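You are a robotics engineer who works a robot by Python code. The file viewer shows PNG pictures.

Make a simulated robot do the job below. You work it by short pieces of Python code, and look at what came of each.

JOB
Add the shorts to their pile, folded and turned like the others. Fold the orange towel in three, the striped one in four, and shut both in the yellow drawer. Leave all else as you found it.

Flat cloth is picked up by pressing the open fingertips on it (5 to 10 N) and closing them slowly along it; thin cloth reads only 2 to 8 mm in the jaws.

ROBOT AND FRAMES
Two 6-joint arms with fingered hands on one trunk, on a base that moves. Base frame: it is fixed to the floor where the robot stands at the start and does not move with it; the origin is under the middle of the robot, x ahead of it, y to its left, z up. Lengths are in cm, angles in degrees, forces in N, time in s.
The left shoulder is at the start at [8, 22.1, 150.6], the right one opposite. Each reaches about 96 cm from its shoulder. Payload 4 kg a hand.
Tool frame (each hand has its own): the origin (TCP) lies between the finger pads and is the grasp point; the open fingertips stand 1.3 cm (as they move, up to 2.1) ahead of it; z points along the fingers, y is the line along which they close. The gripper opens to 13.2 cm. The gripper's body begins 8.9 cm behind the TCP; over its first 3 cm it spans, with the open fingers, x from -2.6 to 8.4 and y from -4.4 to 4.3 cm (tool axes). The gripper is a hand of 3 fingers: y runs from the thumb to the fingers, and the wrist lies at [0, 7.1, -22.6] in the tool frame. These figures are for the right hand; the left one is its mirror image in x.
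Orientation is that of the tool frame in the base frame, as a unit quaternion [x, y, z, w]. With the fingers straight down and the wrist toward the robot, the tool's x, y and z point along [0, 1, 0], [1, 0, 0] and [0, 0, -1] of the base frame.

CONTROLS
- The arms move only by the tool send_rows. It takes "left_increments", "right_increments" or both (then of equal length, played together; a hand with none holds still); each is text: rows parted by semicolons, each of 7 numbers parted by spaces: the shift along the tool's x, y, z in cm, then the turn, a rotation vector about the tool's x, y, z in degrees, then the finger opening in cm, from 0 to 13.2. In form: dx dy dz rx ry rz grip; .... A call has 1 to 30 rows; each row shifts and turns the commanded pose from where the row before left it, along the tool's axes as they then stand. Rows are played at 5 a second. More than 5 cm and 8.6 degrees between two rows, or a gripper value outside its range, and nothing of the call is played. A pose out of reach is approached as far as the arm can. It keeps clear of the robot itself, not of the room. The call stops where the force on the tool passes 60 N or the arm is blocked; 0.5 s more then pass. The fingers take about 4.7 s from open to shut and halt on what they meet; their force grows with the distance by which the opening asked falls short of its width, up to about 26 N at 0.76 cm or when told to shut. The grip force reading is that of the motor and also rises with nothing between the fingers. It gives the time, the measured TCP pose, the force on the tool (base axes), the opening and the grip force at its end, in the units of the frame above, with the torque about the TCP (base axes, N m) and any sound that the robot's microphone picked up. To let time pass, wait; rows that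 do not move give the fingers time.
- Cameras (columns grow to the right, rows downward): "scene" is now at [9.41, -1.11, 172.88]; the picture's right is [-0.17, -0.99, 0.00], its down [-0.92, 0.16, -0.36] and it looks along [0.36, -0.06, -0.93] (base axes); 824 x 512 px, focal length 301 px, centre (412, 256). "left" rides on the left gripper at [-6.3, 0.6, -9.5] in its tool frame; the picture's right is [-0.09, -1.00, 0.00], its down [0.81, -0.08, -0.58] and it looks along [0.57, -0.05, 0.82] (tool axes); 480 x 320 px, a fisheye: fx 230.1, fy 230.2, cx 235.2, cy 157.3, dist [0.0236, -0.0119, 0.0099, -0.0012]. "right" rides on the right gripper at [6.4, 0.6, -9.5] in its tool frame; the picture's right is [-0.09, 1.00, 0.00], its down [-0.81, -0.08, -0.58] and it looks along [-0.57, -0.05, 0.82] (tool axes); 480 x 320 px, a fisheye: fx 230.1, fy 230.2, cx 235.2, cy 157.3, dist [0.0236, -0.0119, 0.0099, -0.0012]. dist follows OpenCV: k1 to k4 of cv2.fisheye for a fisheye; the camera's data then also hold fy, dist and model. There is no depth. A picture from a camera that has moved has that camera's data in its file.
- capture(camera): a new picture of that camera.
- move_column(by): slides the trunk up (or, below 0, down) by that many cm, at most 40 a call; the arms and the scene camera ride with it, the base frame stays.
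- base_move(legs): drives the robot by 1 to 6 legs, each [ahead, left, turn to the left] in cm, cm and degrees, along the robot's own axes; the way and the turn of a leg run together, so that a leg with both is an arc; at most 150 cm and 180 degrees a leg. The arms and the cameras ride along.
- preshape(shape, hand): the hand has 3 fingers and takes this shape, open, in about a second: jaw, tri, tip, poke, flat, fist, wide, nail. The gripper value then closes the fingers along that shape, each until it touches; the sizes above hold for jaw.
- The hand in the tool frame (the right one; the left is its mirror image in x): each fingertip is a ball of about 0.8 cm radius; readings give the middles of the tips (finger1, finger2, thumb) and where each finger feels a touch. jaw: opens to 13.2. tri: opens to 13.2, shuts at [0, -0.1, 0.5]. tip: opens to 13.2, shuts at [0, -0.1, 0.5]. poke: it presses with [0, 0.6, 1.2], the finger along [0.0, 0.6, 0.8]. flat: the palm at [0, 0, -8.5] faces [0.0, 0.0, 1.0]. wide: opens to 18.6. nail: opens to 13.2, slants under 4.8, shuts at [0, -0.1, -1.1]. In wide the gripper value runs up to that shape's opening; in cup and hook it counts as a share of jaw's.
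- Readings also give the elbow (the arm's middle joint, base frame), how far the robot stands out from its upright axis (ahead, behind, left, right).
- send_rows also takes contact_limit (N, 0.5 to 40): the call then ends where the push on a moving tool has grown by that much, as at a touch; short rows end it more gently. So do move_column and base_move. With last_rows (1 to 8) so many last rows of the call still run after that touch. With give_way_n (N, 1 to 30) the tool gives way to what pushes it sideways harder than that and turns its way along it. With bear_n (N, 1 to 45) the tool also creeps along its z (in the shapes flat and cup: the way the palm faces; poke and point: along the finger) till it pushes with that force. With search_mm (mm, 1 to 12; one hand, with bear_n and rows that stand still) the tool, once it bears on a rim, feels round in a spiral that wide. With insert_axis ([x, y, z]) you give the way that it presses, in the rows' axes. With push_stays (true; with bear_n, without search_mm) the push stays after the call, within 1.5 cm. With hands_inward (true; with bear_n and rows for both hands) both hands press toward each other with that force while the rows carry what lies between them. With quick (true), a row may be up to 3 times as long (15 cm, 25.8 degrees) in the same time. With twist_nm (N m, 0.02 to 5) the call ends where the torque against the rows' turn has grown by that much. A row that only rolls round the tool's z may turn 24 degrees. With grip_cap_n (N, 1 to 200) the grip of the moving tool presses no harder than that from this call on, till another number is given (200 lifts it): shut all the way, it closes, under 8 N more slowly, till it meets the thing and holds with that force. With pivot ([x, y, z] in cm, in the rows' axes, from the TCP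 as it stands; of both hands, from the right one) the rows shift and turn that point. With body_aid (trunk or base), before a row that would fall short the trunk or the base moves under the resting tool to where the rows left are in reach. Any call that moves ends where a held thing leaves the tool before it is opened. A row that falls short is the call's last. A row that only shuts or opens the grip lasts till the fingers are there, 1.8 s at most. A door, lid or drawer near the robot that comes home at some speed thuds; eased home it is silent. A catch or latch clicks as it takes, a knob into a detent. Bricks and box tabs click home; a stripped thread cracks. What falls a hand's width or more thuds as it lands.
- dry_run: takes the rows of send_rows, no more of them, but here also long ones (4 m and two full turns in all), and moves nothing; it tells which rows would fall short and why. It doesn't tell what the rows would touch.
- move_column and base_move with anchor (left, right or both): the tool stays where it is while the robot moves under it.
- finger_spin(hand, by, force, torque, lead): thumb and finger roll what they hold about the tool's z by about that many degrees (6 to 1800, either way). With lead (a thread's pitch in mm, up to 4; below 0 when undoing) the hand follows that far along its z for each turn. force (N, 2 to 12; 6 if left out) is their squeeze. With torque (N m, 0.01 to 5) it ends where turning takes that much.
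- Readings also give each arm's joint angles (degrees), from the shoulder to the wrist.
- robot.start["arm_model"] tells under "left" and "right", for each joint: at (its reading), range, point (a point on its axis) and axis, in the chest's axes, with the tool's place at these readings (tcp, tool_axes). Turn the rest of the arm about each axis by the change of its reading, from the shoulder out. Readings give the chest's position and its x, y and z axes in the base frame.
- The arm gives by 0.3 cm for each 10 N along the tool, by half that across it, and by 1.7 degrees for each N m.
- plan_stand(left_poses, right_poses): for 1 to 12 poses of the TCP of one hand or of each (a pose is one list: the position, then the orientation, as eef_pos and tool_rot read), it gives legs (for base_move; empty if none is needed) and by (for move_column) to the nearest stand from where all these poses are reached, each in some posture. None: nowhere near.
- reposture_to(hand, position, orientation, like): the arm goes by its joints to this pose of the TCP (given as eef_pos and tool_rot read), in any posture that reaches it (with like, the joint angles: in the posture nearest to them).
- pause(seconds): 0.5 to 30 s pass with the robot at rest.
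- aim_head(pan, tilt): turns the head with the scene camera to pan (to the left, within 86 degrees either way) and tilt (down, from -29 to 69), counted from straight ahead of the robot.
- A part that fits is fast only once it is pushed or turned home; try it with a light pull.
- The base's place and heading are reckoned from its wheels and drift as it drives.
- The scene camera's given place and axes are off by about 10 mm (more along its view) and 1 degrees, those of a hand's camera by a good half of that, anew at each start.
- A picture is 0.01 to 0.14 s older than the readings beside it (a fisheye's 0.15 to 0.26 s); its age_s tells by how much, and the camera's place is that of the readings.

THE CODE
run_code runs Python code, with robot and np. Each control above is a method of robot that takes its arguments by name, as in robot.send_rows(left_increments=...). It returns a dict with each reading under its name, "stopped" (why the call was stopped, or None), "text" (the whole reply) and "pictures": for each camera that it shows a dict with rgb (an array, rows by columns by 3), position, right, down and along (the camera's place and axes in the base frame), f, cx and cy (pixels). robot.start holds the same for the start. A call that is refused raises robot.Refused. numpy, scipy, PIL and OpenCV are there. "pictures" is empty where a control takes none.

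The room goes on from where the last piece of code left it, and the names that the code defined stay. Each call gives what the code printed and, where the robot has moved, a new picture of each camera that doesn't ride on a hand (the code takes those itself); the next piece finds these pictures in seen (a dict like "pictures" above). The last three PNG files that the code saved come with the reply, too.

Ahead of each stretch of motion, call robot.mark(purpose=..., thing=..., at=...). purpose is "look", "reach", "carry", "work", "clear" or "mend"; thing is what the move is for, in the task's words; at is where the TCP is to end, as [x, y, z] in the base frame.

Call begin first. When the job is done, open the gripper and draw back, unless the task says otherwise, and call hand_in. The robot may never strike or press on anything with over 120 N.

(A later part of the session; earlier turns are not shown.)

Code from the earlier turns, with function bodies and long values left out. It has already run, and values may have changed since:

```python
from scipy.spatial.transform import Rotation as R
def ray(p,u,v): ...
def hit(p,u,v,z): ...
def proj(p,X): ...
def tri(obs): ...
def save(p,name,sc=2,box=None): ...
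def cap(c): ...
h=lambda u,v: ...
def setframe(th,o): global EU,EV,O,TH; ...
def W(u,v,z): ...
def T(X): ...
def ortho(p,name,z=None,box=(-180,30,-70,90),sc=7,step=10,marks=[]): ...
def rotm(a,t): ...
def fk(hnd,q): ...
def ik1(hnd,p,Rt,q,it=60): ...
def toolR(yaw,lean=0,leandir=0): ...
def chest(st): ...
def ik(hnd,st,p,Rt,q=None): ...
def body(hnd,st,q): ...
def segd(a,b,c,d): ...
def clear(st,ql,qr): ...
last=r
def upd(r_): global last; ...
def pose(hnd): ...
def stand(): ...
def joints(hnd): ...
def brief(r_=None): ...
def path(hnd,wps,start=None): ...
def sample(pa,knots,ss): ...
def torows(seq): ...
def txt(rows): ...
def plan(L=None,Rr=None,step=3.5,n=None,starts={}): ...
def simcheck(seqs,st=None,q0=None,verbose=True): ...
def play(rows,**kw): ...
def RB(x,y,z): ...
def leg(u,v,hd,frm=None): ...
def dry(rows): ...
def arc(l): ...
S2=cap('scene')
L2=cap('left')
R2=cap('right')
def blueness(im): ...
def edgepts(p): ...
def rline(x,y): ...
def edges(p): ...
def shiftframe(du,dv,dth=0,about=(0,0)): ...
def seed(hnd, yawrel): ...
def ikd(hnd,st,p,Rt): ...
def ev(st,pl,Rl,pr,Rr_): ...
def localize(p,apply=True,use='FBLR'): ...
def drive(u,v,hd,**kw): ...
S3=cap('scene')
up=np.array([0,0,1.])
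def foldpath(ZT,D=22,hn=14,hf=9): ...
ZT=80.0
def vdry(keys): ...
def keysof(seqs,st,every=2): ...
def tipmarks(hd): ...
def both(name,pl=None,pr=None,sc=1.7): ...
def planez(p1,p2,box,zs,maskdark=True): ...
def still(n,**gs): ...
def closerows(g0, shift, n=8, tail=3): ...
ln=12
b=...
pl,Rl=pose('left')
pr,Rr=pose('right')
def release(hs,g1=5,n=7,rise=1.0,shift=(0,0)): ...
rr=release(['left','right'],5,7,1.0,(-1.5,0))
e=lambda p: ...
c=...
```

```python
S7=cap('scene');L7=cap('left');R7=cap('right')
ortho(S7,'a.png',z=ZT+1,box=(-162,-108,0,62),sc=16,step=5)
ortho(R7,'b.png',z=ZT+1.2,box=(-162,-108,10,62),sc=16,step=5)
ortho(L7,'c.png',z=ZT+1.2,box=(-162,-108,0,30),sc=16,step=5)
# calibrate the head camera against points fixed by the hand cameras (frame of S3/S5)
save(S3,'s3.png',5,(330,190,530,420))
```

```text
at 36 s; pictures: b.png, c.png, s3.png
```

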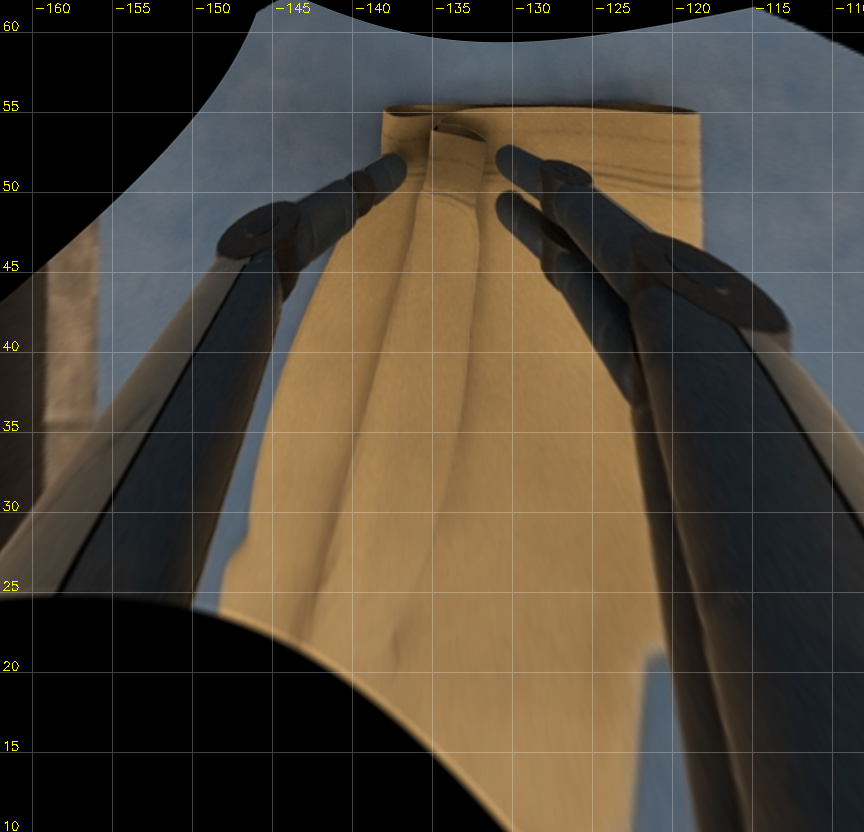

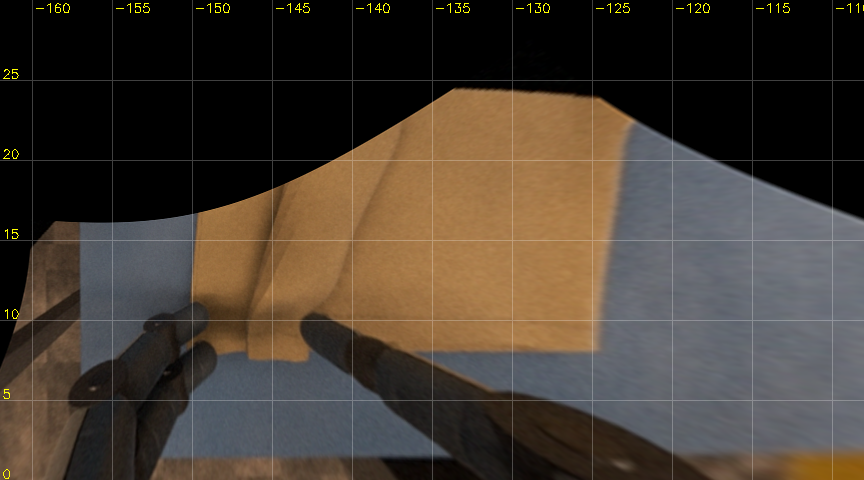

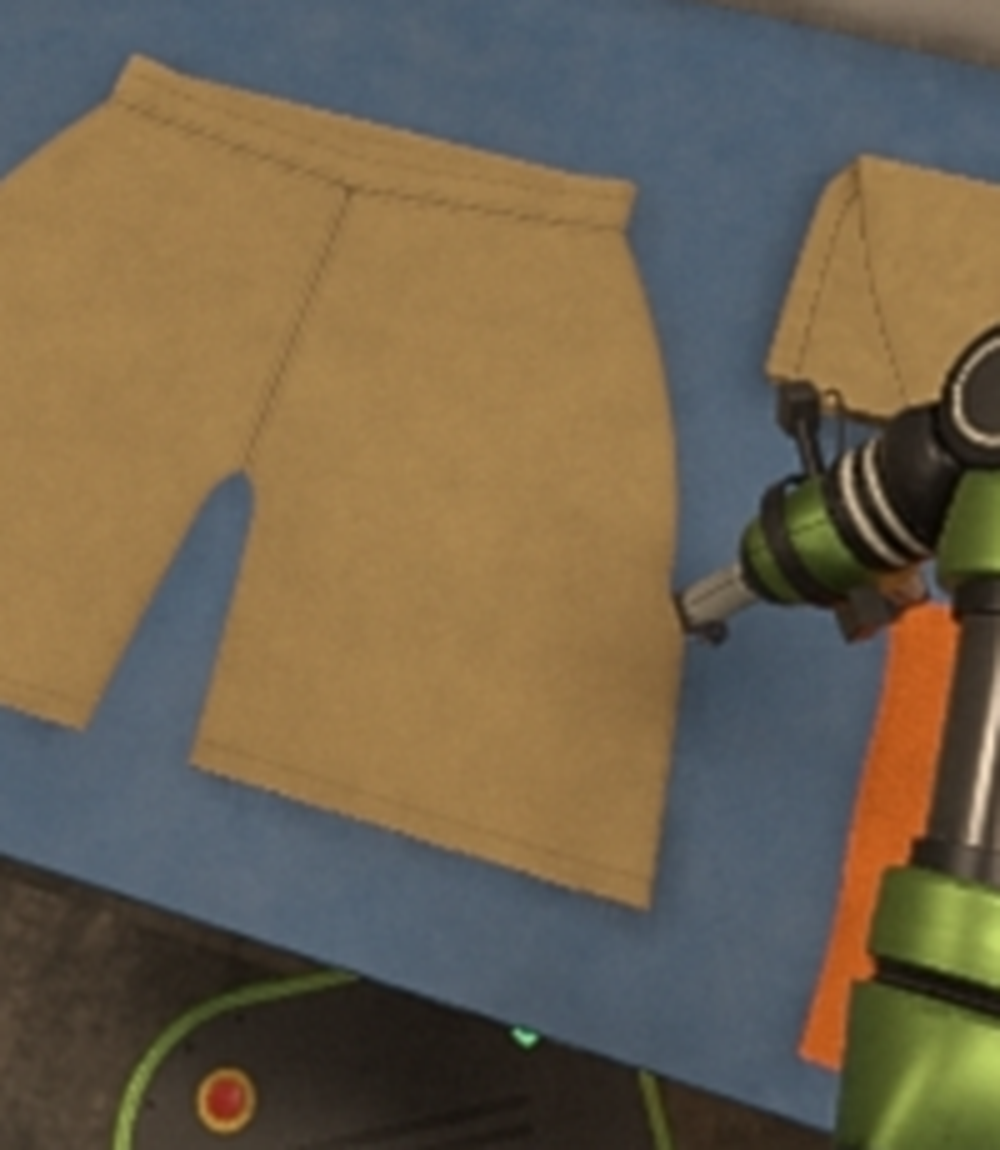

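```python
from scipy.optimize import least_squares
def corr(p,x):
    M=np.stack([p['right'],p['down'],p['along']],1); M2=M@R.from_rotvec(np.radians(x[3:])).as_matrix()
    q=dict(p);q['position']=np.array(p['position'])+M@x[:3];q['right'],q['down'],q['along']=M2.T;return q
f5=lambda x,y:(330+x/5-.5,190+y/5-.5)
obs=[(S3,f5(636,186),W(-98.9,55.3,81.1)),(S3,f5(350,189),W(-119.1,49.4,80.4)),(S3,f5(650,909),W(-87.1,7.6,80.6)),(S3,f5(191,765),W(-115.4,7.6,80.4)),
(S3,f5(799,1056),W(-77.6,2.95,80.3)),(S3,f5(133,54),W(-139.2,55.3,81.1))]
es=tri([(L2,*h(541,165)),(R2,*h(258,192))]);le=tri([(L2,*h(683,186)),(R2,*h(399,172))]);print(es,le)
obs+=[(S2,h(758.5,860),es[0]),(S2,h(885,861),le[0])]
def res(x): return np.r_[np.concatenate([(proj(corr(p,x),X)-uv)/(0.7 if i<6 else 2) for i,(p,uv,X) in enumerate(obs)]),x[:2]/.8,x[2]/1.5,x[3:]/1.0]
sol=least_squares(res,np.zeros(6));XC=sol.x;print(XC.round(2),res(XC).round(1),res(np.zeros(6)).round(1))
cap0=lambda c: robot.capture(camera=c)['pictures'][c]
def cap(c): 
    p=cap0(c); return corr(p,XC) if c=='scene' else p
ZT=80.0
edges(corr(S2,XC));edges(corr(S3,XC));S7=cap('scene');edges(S7)
ortho(S7,'a.png',z=ZT+1,box=(-162,-108,0,62),sc=16,step=5)
```

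```text
(array([-0.53368798, 52.68481446, 25.10702864]), [array([-0.1,  0.9]), array([-0.1, -0.8])]) (array([18.4167065 , 33.39790502, 25.1866458 ]), [array([-0.2,  1.3]), array([-0.2, -1.4])])
[ 0.1   0.34  0.87 -0.43 -0.11 -0.26] [ 1.9  0.8  0.6  0.1  0.   0.8 -0.1 -0.6 -0.4 -1.  -2.2  0.4  0.2 -0.1  0.3 -0.1  0.1  0.4  0.6 -0.4 -0.1 -0.3] [ 0.7  5.5  0.1  5.1 -0.1  4.2  0.5  3.6 -0.6  2.  -2.3  5.9  0.4  1.3  0.4  1.1  0.   0.   0.   0.   0.   0. ]
F angle 0.63 at -80: -0.40 n 44 span 126.0
B angle 0.88 at -80: 74.46 n 71 span 140.0
L angle 0.40 at 40: -159.00 n 40 span 58.5
R angle 0.95 at 38: -2.56 n 43 span 63.0
F angle 0.26 at -103: -0.51 n 27 span 56.0
B angle 0.37 at -81: 74.47 n 70 span 138.0
L angle 0.22 at 38: -158.24 n 43 span 63.0
F angle 0.28 at -113: -0.64 n 36 span 74.0
B angle 0.34 at -83: 74.41 n 49 span 116.0
L angle 0.04 at 44: -158.35 n 33 span 63.0
at 36 s; pictures: a.png
```

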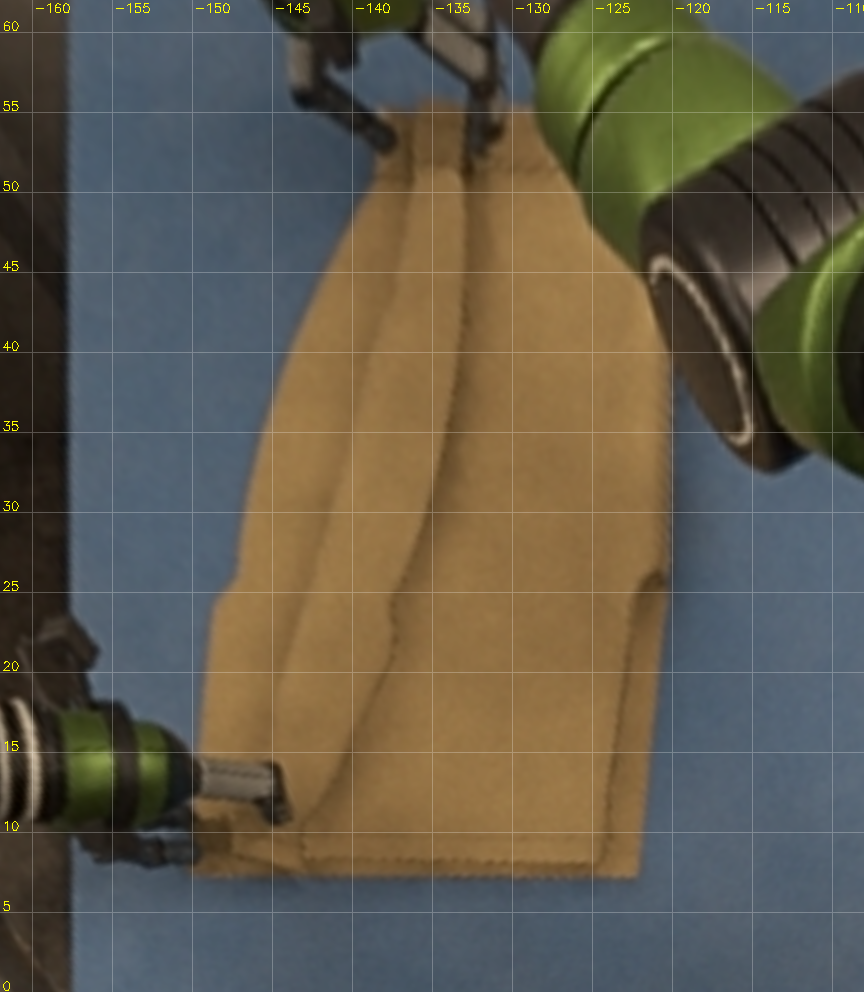

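```python
TD=75.0;TW=156.4
Rl=toolR(85,20,85);Rr=toolR(-97,20,83)
tl=Rl@[0,-3.35,.4];tr=Rr@[0,3.3,.5]
def lw(u,v,z):return (W(u,v,z)-tl,Rl,5)
def rw(u,v,z):return (W(u,v,z)-tr,Rr,5)
pl,_=pose('left');pr,_=pose('right')
A=plan([(W(-143,14,86.5),toolR(97,3,90),5),lw(-134.5,20.3,83.5),lw(-135.3,20.4,81.8)],[(W(-134,48,86.5),toolR(-93,3,90),5),rw(-130.3,39.3,83.5),rw(-131,39.4,81.85)],step=3)
stt={k:v[-1] for k,v in A[0].items()}
B=plan([lw(-145,22.4,81.8),lw(-150.5,23.5,82.5),lw(-151.5,23.7,86)],[rw(-140,41.3,81.85),rw(-145.5,42.5,82.5),rw(-146.5,42.7,86)],step=1.5,starts=stt)
def cat(*ps): return ({k:sum([p[0][k][(1 if i else 0):] for i,p in enumerate(ps)],[]) for k in ps[0][0]},{k:sum([p[1][k] for p in ps],[]) for k in ps[0][1]})
C=cat(A,B);simcheck(C[0]);dry(C[1])
```

```text
sim: n 23 err 0.7 clear 7.8 elbowz 103.4 jump 9 {'left': array([ -10.,   14.,   92.,   20., -113.,   72.]), 'right': array([-13.,  25.,  68.,  47., -51., 122.])}
dry: every row is in reach
at 36 s; pictures: scene
```

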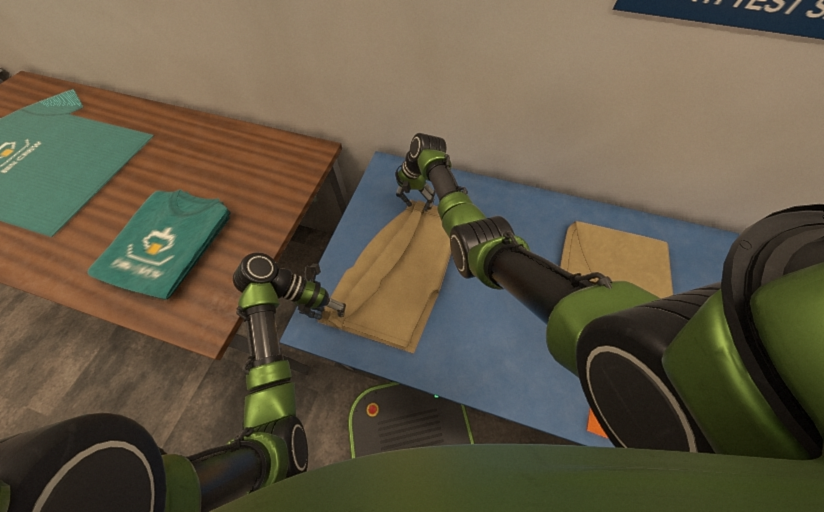

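```python
robot.mark(purpose='mend',thing='the turned-back edge of the shorts',at=list(stt['right'][0]))
play(A[1]);brief();both('a.png');print(tipmarks('left'),tipmarks('right'))
```

```text
t 38.7 stopped None stand [-114.8  -16.    29.1  141.1]
  left [-138.28   20.73   83.4 ] F [ 0.4 -0.1 -0.3] grip 4.92 0.1 tips [[-1.2, 3.3, 0.49], [1.21, 3.27, 0.56], [-0.01, -3.38, 0.43]] q [ -30.    4.   98.   20. -102.   90.]
  right [-133.93   39.76   83.48] F [-0.7 -0.6  0.2] grip 4.92 0.2 tips [[1.19, 3.3, 0.45], [-1.22, 3.31, 0.49], [0.02, -3.39, 0.43]] q [ -0.   6.  88.  53. -61. 113.]
  > left joints allow a turn about the tool's z of: [20.0, -80.0]
  > right joints allow a turn about the tool's z of: [40.0, -100.0]
[array([-141.42719089,   22.21191824,   84.0708967 ]), array([-141.63385241,   19.81114234,   83.98449012]), array([-135.25536049,   20.4845555 ,   81.84225866])] [array([-130.86070358,   40.57815623,   81.92986602]), array([-131.15545113,   38.18609524,   81.89875174]), array([-137.23937901,   40.18376323,   84.22820322])]
at 39 s; pictures: scene, a.png
```

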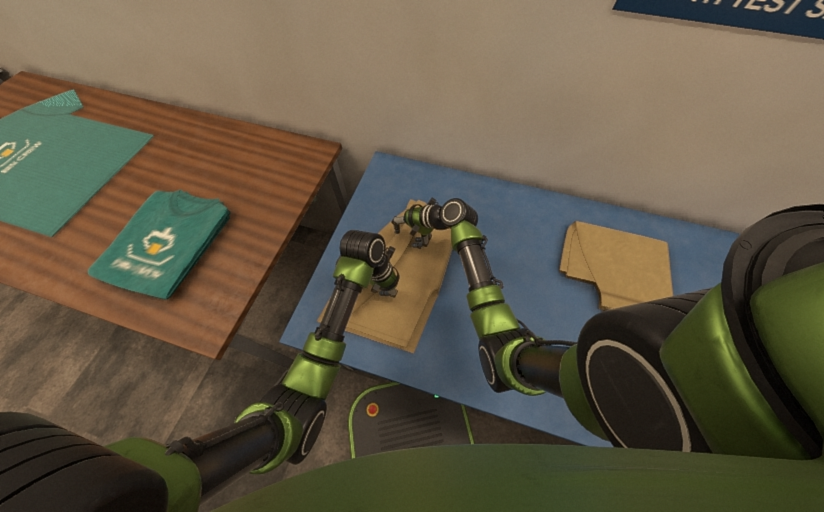

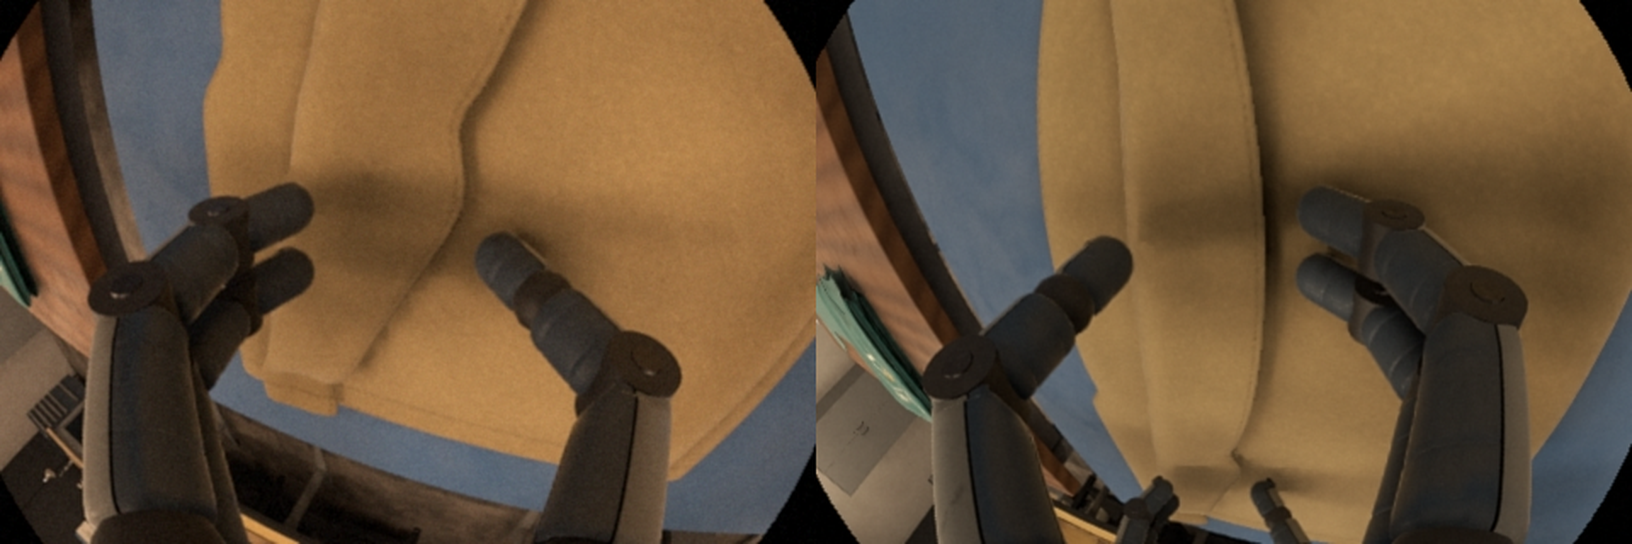

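```python
B=plan([lw(-137,20.8,81.65),lw(-145,22.4,81.7),lw(-150.5,23.5,82.5),lw(-151.5,23.7,86)],[rw(-132.5,39.7,81.7),rw(-140,41.3,81.75),rw(-145.5,42.5,82.5),rw(-146.5,42.7,86)],step=1.5)
robot.mark(purpose='mend',thing='the turned-back edge of the shorts',at=list(B[0]['right'][-1][0]))
play(B[1]);brief();both('a.png');S8=cap('scene');ortho(S8,'b.png',z=ZT+1,box=(-162,-108,0,62),sc=16,step=5)
```

```text
t 42.0 stopped None stand [-114.8  -16.    29.1  141.1]
  left [-154.46   23.9    87.53] F [-0.4  0.3 -0.8] grip 4.92 0.2 tips [[-1.2, 3.3, 0.49], [1.21, 3.27, 0.56], [-0.01, -3.38, 0.43]] q [ -10.   13.   93.   20. -113.   72.]
  right [-149.41   43.     87.58] F [ 0.2 -0.9 -0.5] grip 4.92 0.1 tips [[1.19, 3.3, 0.45], [-1.22, 3.31, 0.49], [0.02, -3.39, 0.43]] q [-13.  24.  69.  47. -51. 123.]
  > left joints allow a turn about the tool's z of: [0.0, -100.0]
  > right joints allow a turn about the tool's z of: [30.0, -310.0]
at 42 s; pictures: scene, a.png, b.png
```

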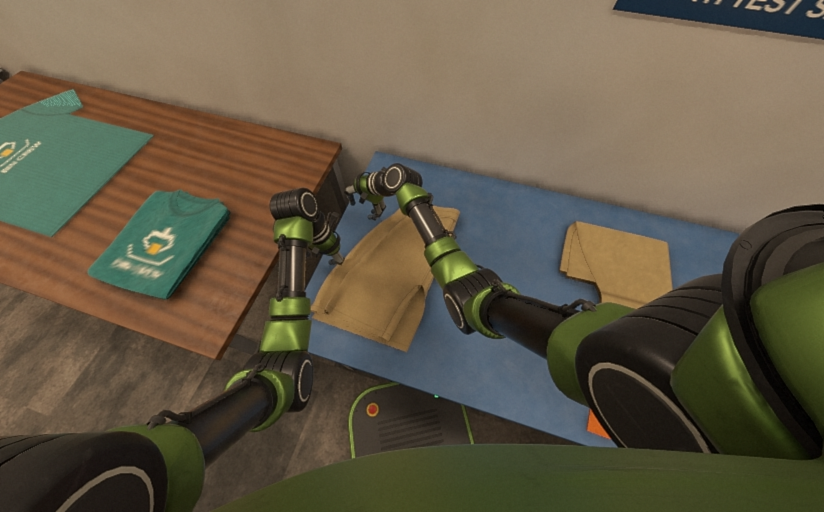

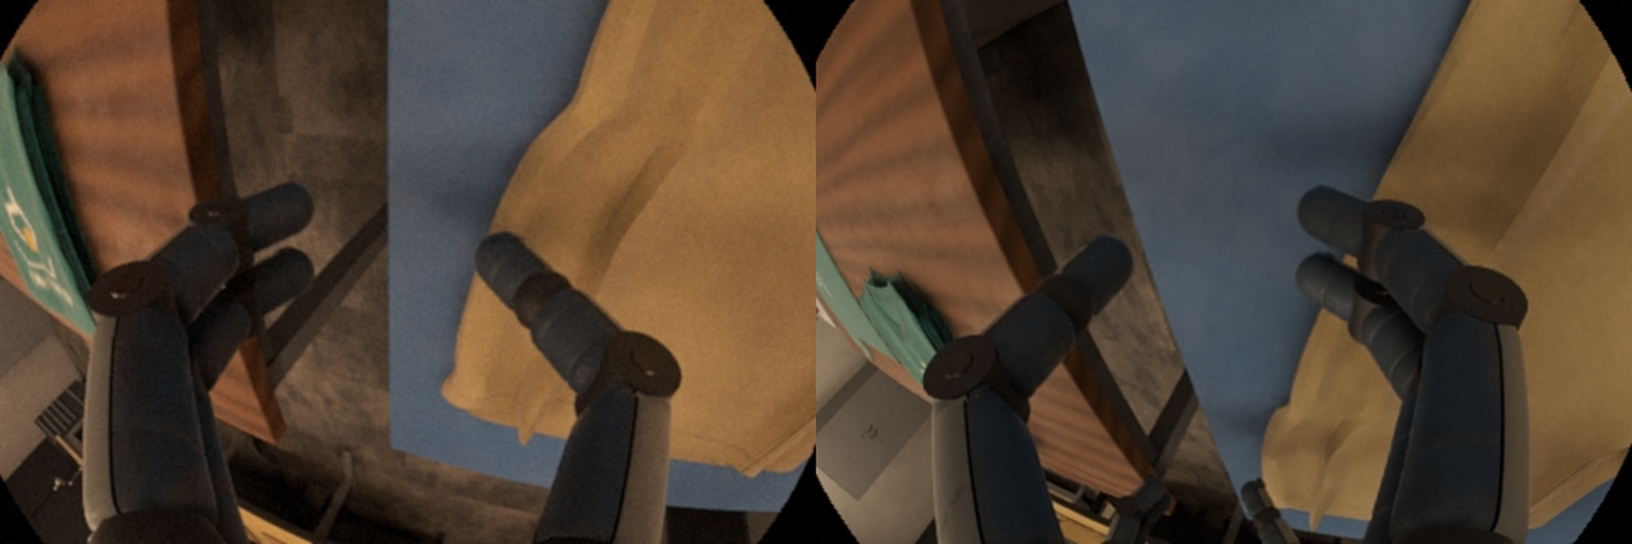

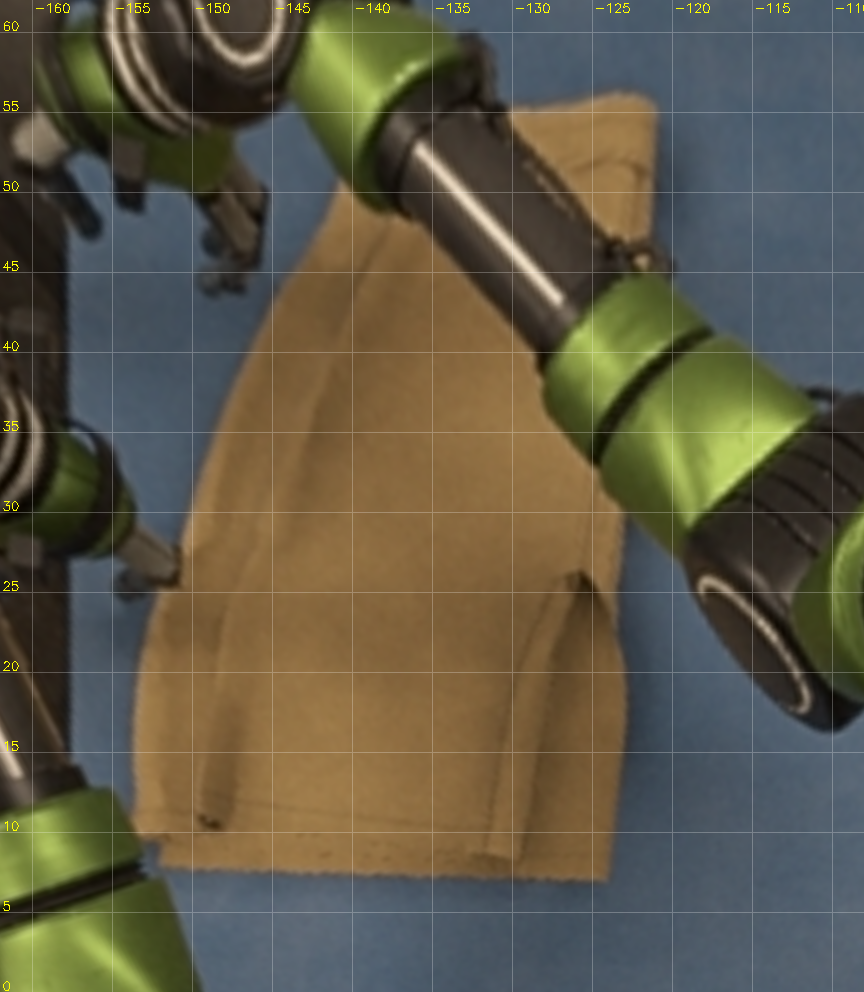

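```python
L8=cap('left');R8=cap('right')
save(L8,'a.png',4,(220,0,480,320));save(R8,'b.png',4,(240,0,480,320));save(S8,'c.png',7,(295,190,475,360))
```

```text
at 42 s; pictures: a.png, b.png, c.png
```

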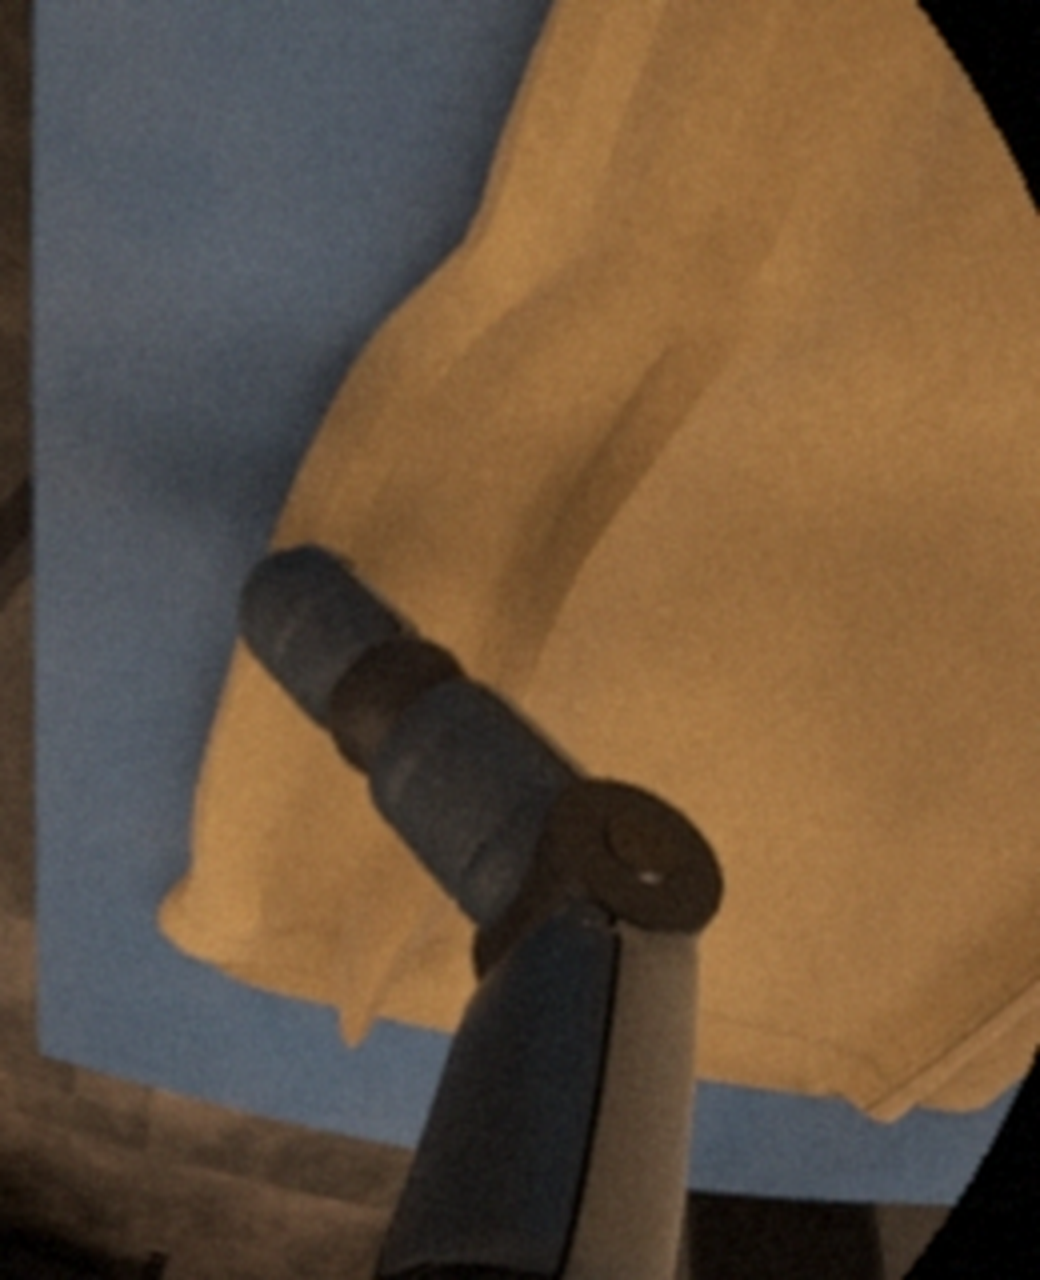

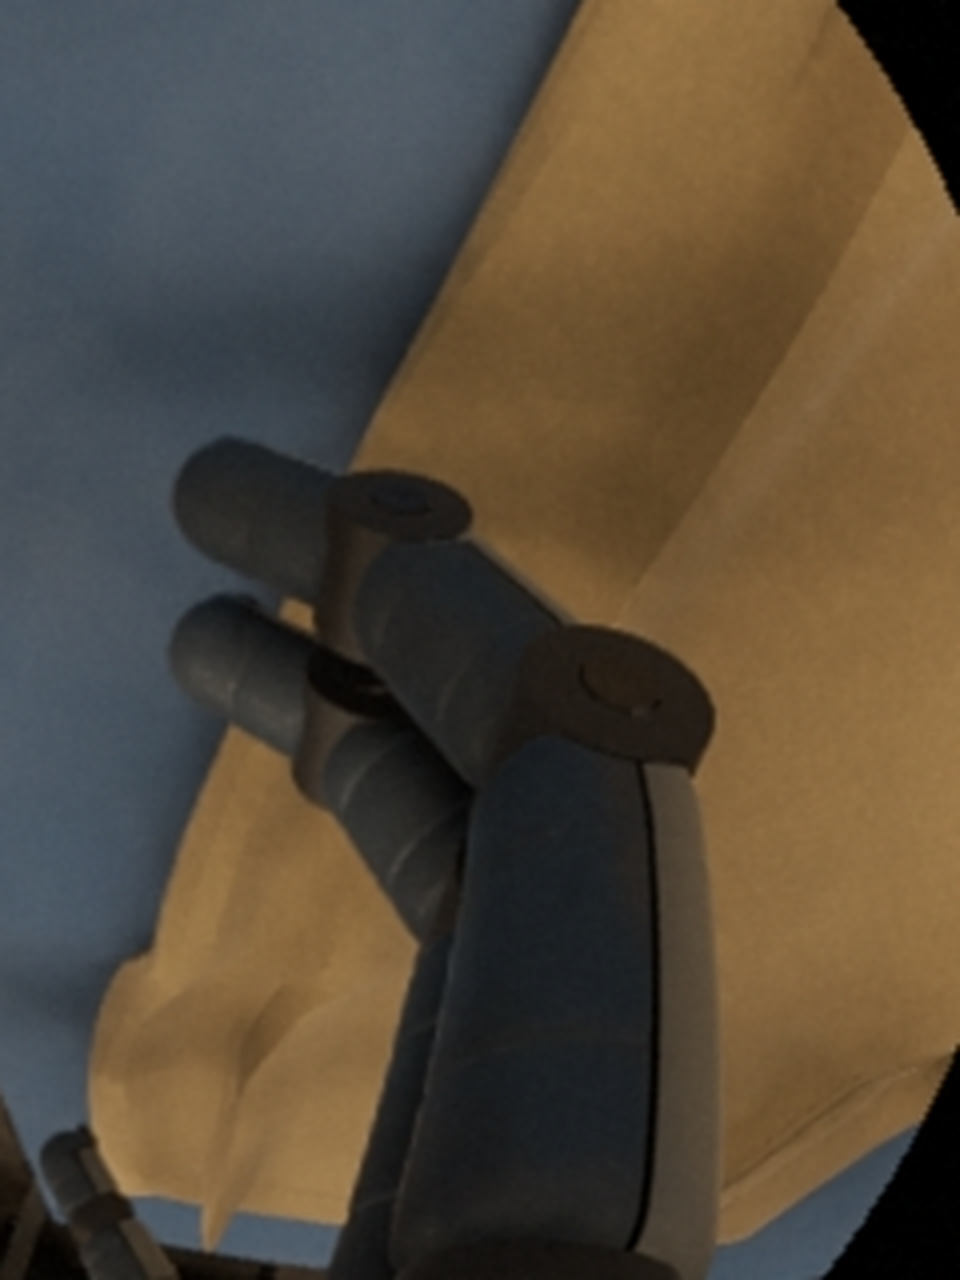

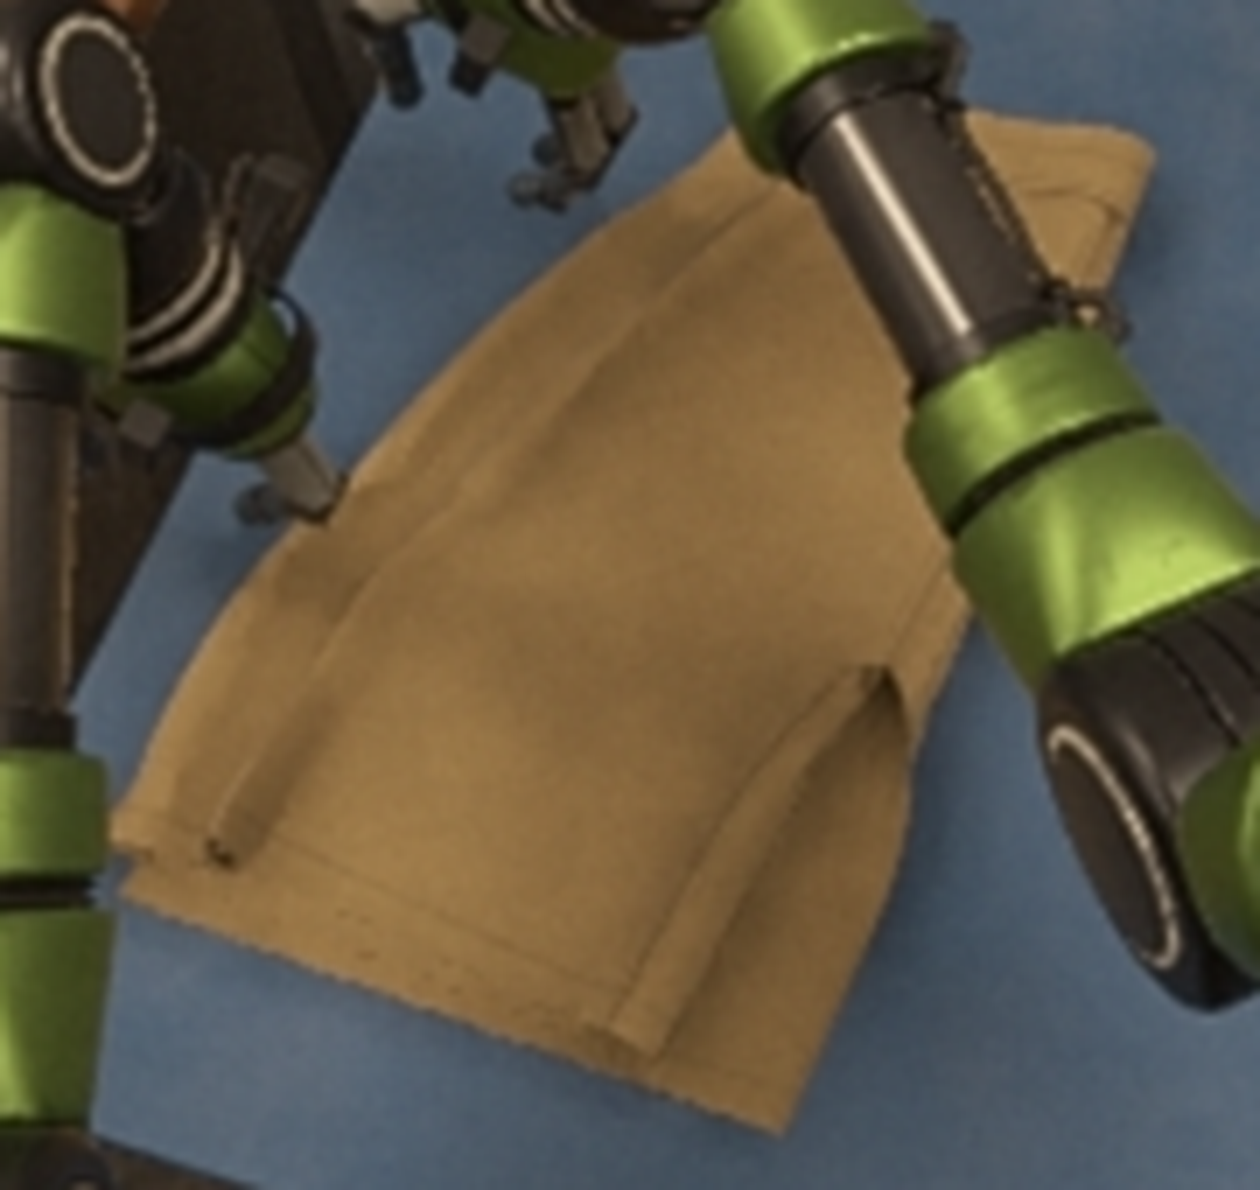

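```python
localize(S8)
robot.mark(purpose='reach',thing='the waistband of the shorts',at=list(W(-120,52,87.6)))
drive(-119.5,-16,0);brief()
upd(robot.aim_head(pan=0,tilt=58))
S9=cap('scene');localize(S9);brief();both('a.png');ortho(S9,'b.png',z=ZT+1,box=(-162,-108,0,62),sc=16,step=5)
```

```text
F angle 0.27 at -111: -0.64 n 35 span 72.0
B angle 0.39 at -92: 74.34 n 59 span 116.0
L angle -0.65 at 48: -158.42 n 10 span 31.5
correction du -1.96 dv -0.55 dth 0.33
stand [-113.2  -15.2   28.8  141.1]
t 43.8 stopped None stand [-119.4  -15.9    0.5  141.1]
  left [-135.17   38.05   87.53] F [ 0.2  0.1 -0.7] grip 4.92 0.1 tips [[-1.2, 3.3, 0.49], [1.21, 3.27, 0.56], [-0.01, -3.38, 0.43]] q [ -10.   13.   93.   20. -113.   72.]
  right [-121.51   52.39   87.58] F [ 0.4 -0.8 -0.1] grip 4.92 0.0 tips [[1.19, 3.3, 0.45], [-1.22, 3.31, 0.49], [0.02, -3.39, 0.43]] q [-13.  24.  69.  47. -51. 122.]
F angle 0.08 at -112: 0.19 n 27 span 56.0
B angle 0.38 at -75: 75.25 n 61 span 140.0
L angle -0.08 at 46: -156.85 n 31 span 45.0
R angle 0.07 at 48: -0.26 n 29 span 42.0
correction du -0.31 dv 0.26 dth 0.30
stand [-119.4  -16.     0.3  141.1]
t 45.0 stopped None stand [-119.4  -16.     0.3  141.1]
  left [-134.87   38.05   87.53] F [ 0.1  0.  -0.8] grip 4.92 0.0 tips [[-1.2, 3.3, 0.49], [1.21, 3.27, 0.56], [-0.01, -3.38, 0.43]] q [ -10.   13.   93.   20. -113.   72.]
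  right [-121.15   52.33   87.59] F [ 0.3 -0.6  0. ] grip 4.92 0.1 tips [[1.19, 3.3, 0.45], [-1.22, 3.31, 0.49], [0.02, -3.39, 0.43]] q [-13.  24.  69.  47. -51. 123.]
at 45 s; pictures: scene, a.png, b.png
```

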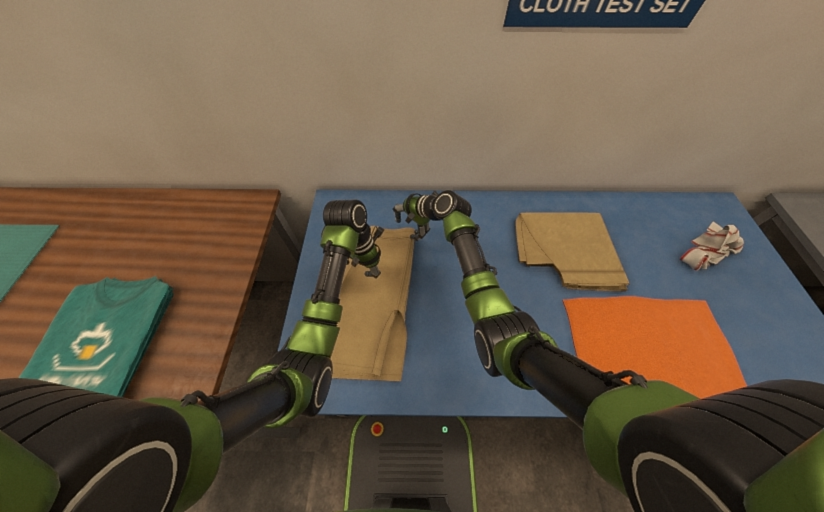

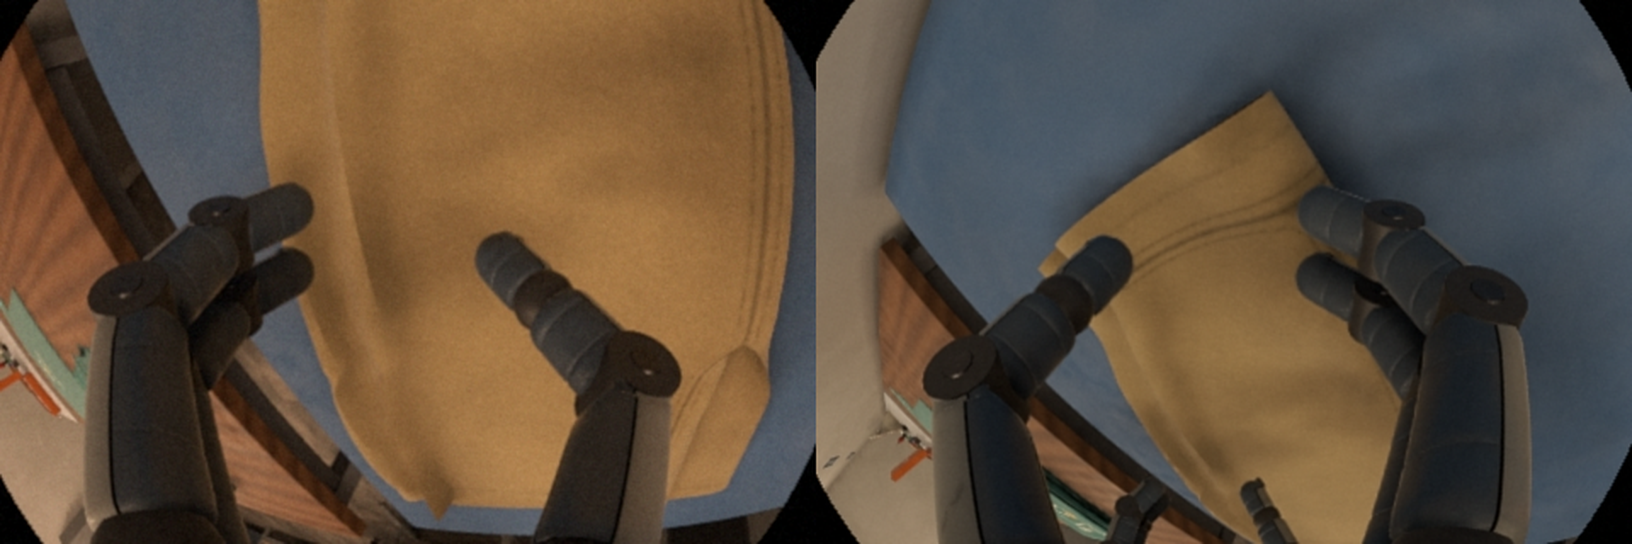

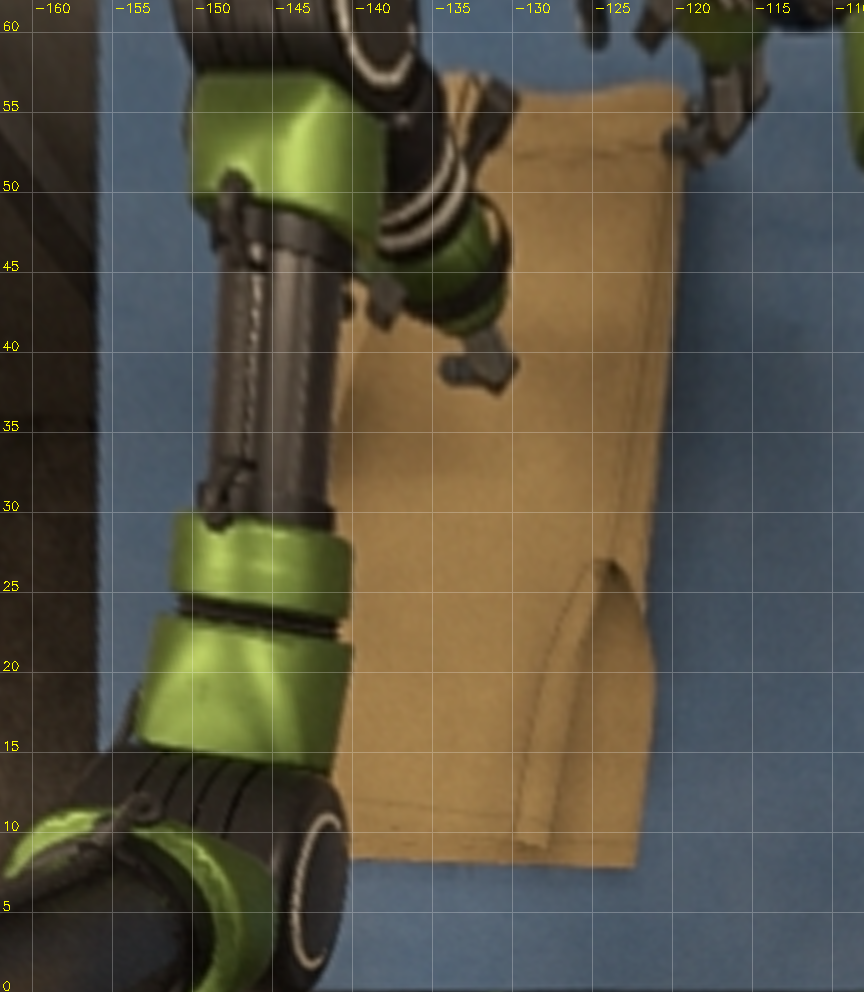

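```python
for zc in(128,131,134):
    st=list(stand());st[3]=zc
    print(zc,ev(st,W(-136,53,81.8),toolR(90),W(-122,53,81.8),toolR(-90)).round(1))
dz=10
A=plan([(W(-136.5,52.5,87+dz),toolR(90),5)],[(W(-121.5,52.5,87+dz),toolR(-90),5)],step=4)
simcheck(A[0]);st=list(stand());st[3]-=dz
vdry(keysof(A[0],stand())[1:]+[(tuple(st),(W(-135,53,81.8),toolR(90)),(W(-123,53,81.8),toolR(-90)))])
```

```text
128 [  0.    0.    7.  101.9  60.3  51.3 -99.  -84.8]
131 [  0.    0.    7.  104.8  55.6  45.7 -95.3 -80.7]
134 [  0.    0.    7.  107.9  49.9  38.2 -91.2 -75.9]
sim: n 7 err 0.0 clear 7.8 elbowz 105.5 jump 7 {'left': array([   2.,   40.,   65.,   41., -102.,   98.]), 'right': array([-15.,  44.,  57.,  38., -89., 109.])}
dry: every row is in reach
at 45 s; pictures: scene
```

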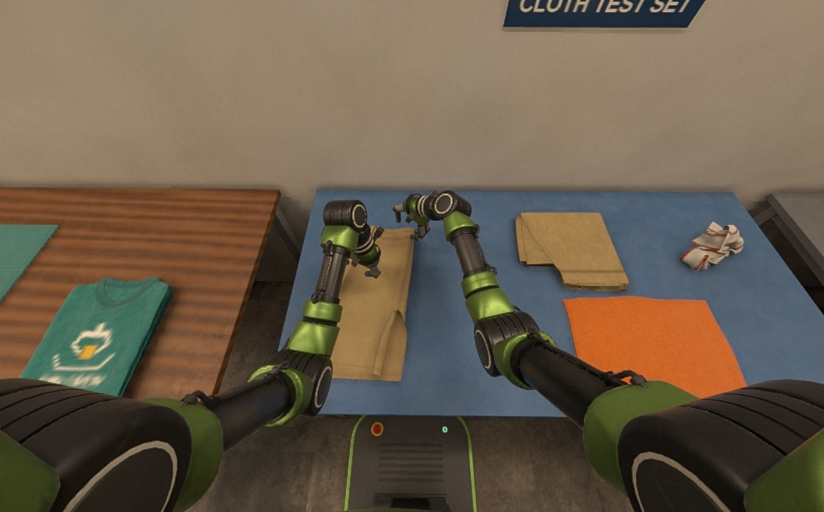

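```python
dz=6
A=plan([(W(-136.5,52.5,87+dz),toolR(90),5)],[(W(-121.5,52.5,87+dz),toolR(-90),5)],step=4)
simcheck(A[0]);dry(A[1])
robot.mark(purpose='reach',thing='the waistband of the shorts',at=list(W(-121.5,52.5,87)))
play(A[1]);L10=cap('left');R10=cap('right')
upd(robot.move_column(by=-dz));brief()
L11=cap('left');R11=cap('right');both('a.png',L11,R11)
ortho(L11,'b.png',z=ZT+1.2,box=(-150,-110,36,62),sc=28,step=2,marks=tipmarks('left'))
ortho(R11,'c.png',z=ZT+1.2,box=(-150,-110,36,62),sc=28,step=2,marks=tipmarks('right'))
```

```text
sim: n 7 err 0.0 clear 7.8 elbowz 105.5 jump 7 {'left': array([  2.,  39.,  59.,  40., -98.,  94.]), 'right': array([-15.,  44.,  51.,  39., -84., 105.])}
dry: every row is in reach
t 49.0 stopped None stand [-119.4  -15.9    0.3  135.1]
  left [-136.43   52.5    87.04] F [0.6 0.  0.1] grip 4.92 0.0 tips [[-1.2, 3.3, 0.49], [1.21, 3.27, 0.56], [-0.01, -3.38, 0.43]] q [  2.  38.  61.  40. -98.  94.]
  right [-121.42   52.42   86.96] F [ 0.2 -0.4  0.3] grip 4.92 0.1 tips [[1.19, 3.3, 0.45], [-1.22, 3.31, 0.49], [0.02, -3.39, 0.43]] q [-15.  43.  52.  39. -84. 106.]
at 49 s; pictures: scene, a.png, b.png, c.png
```

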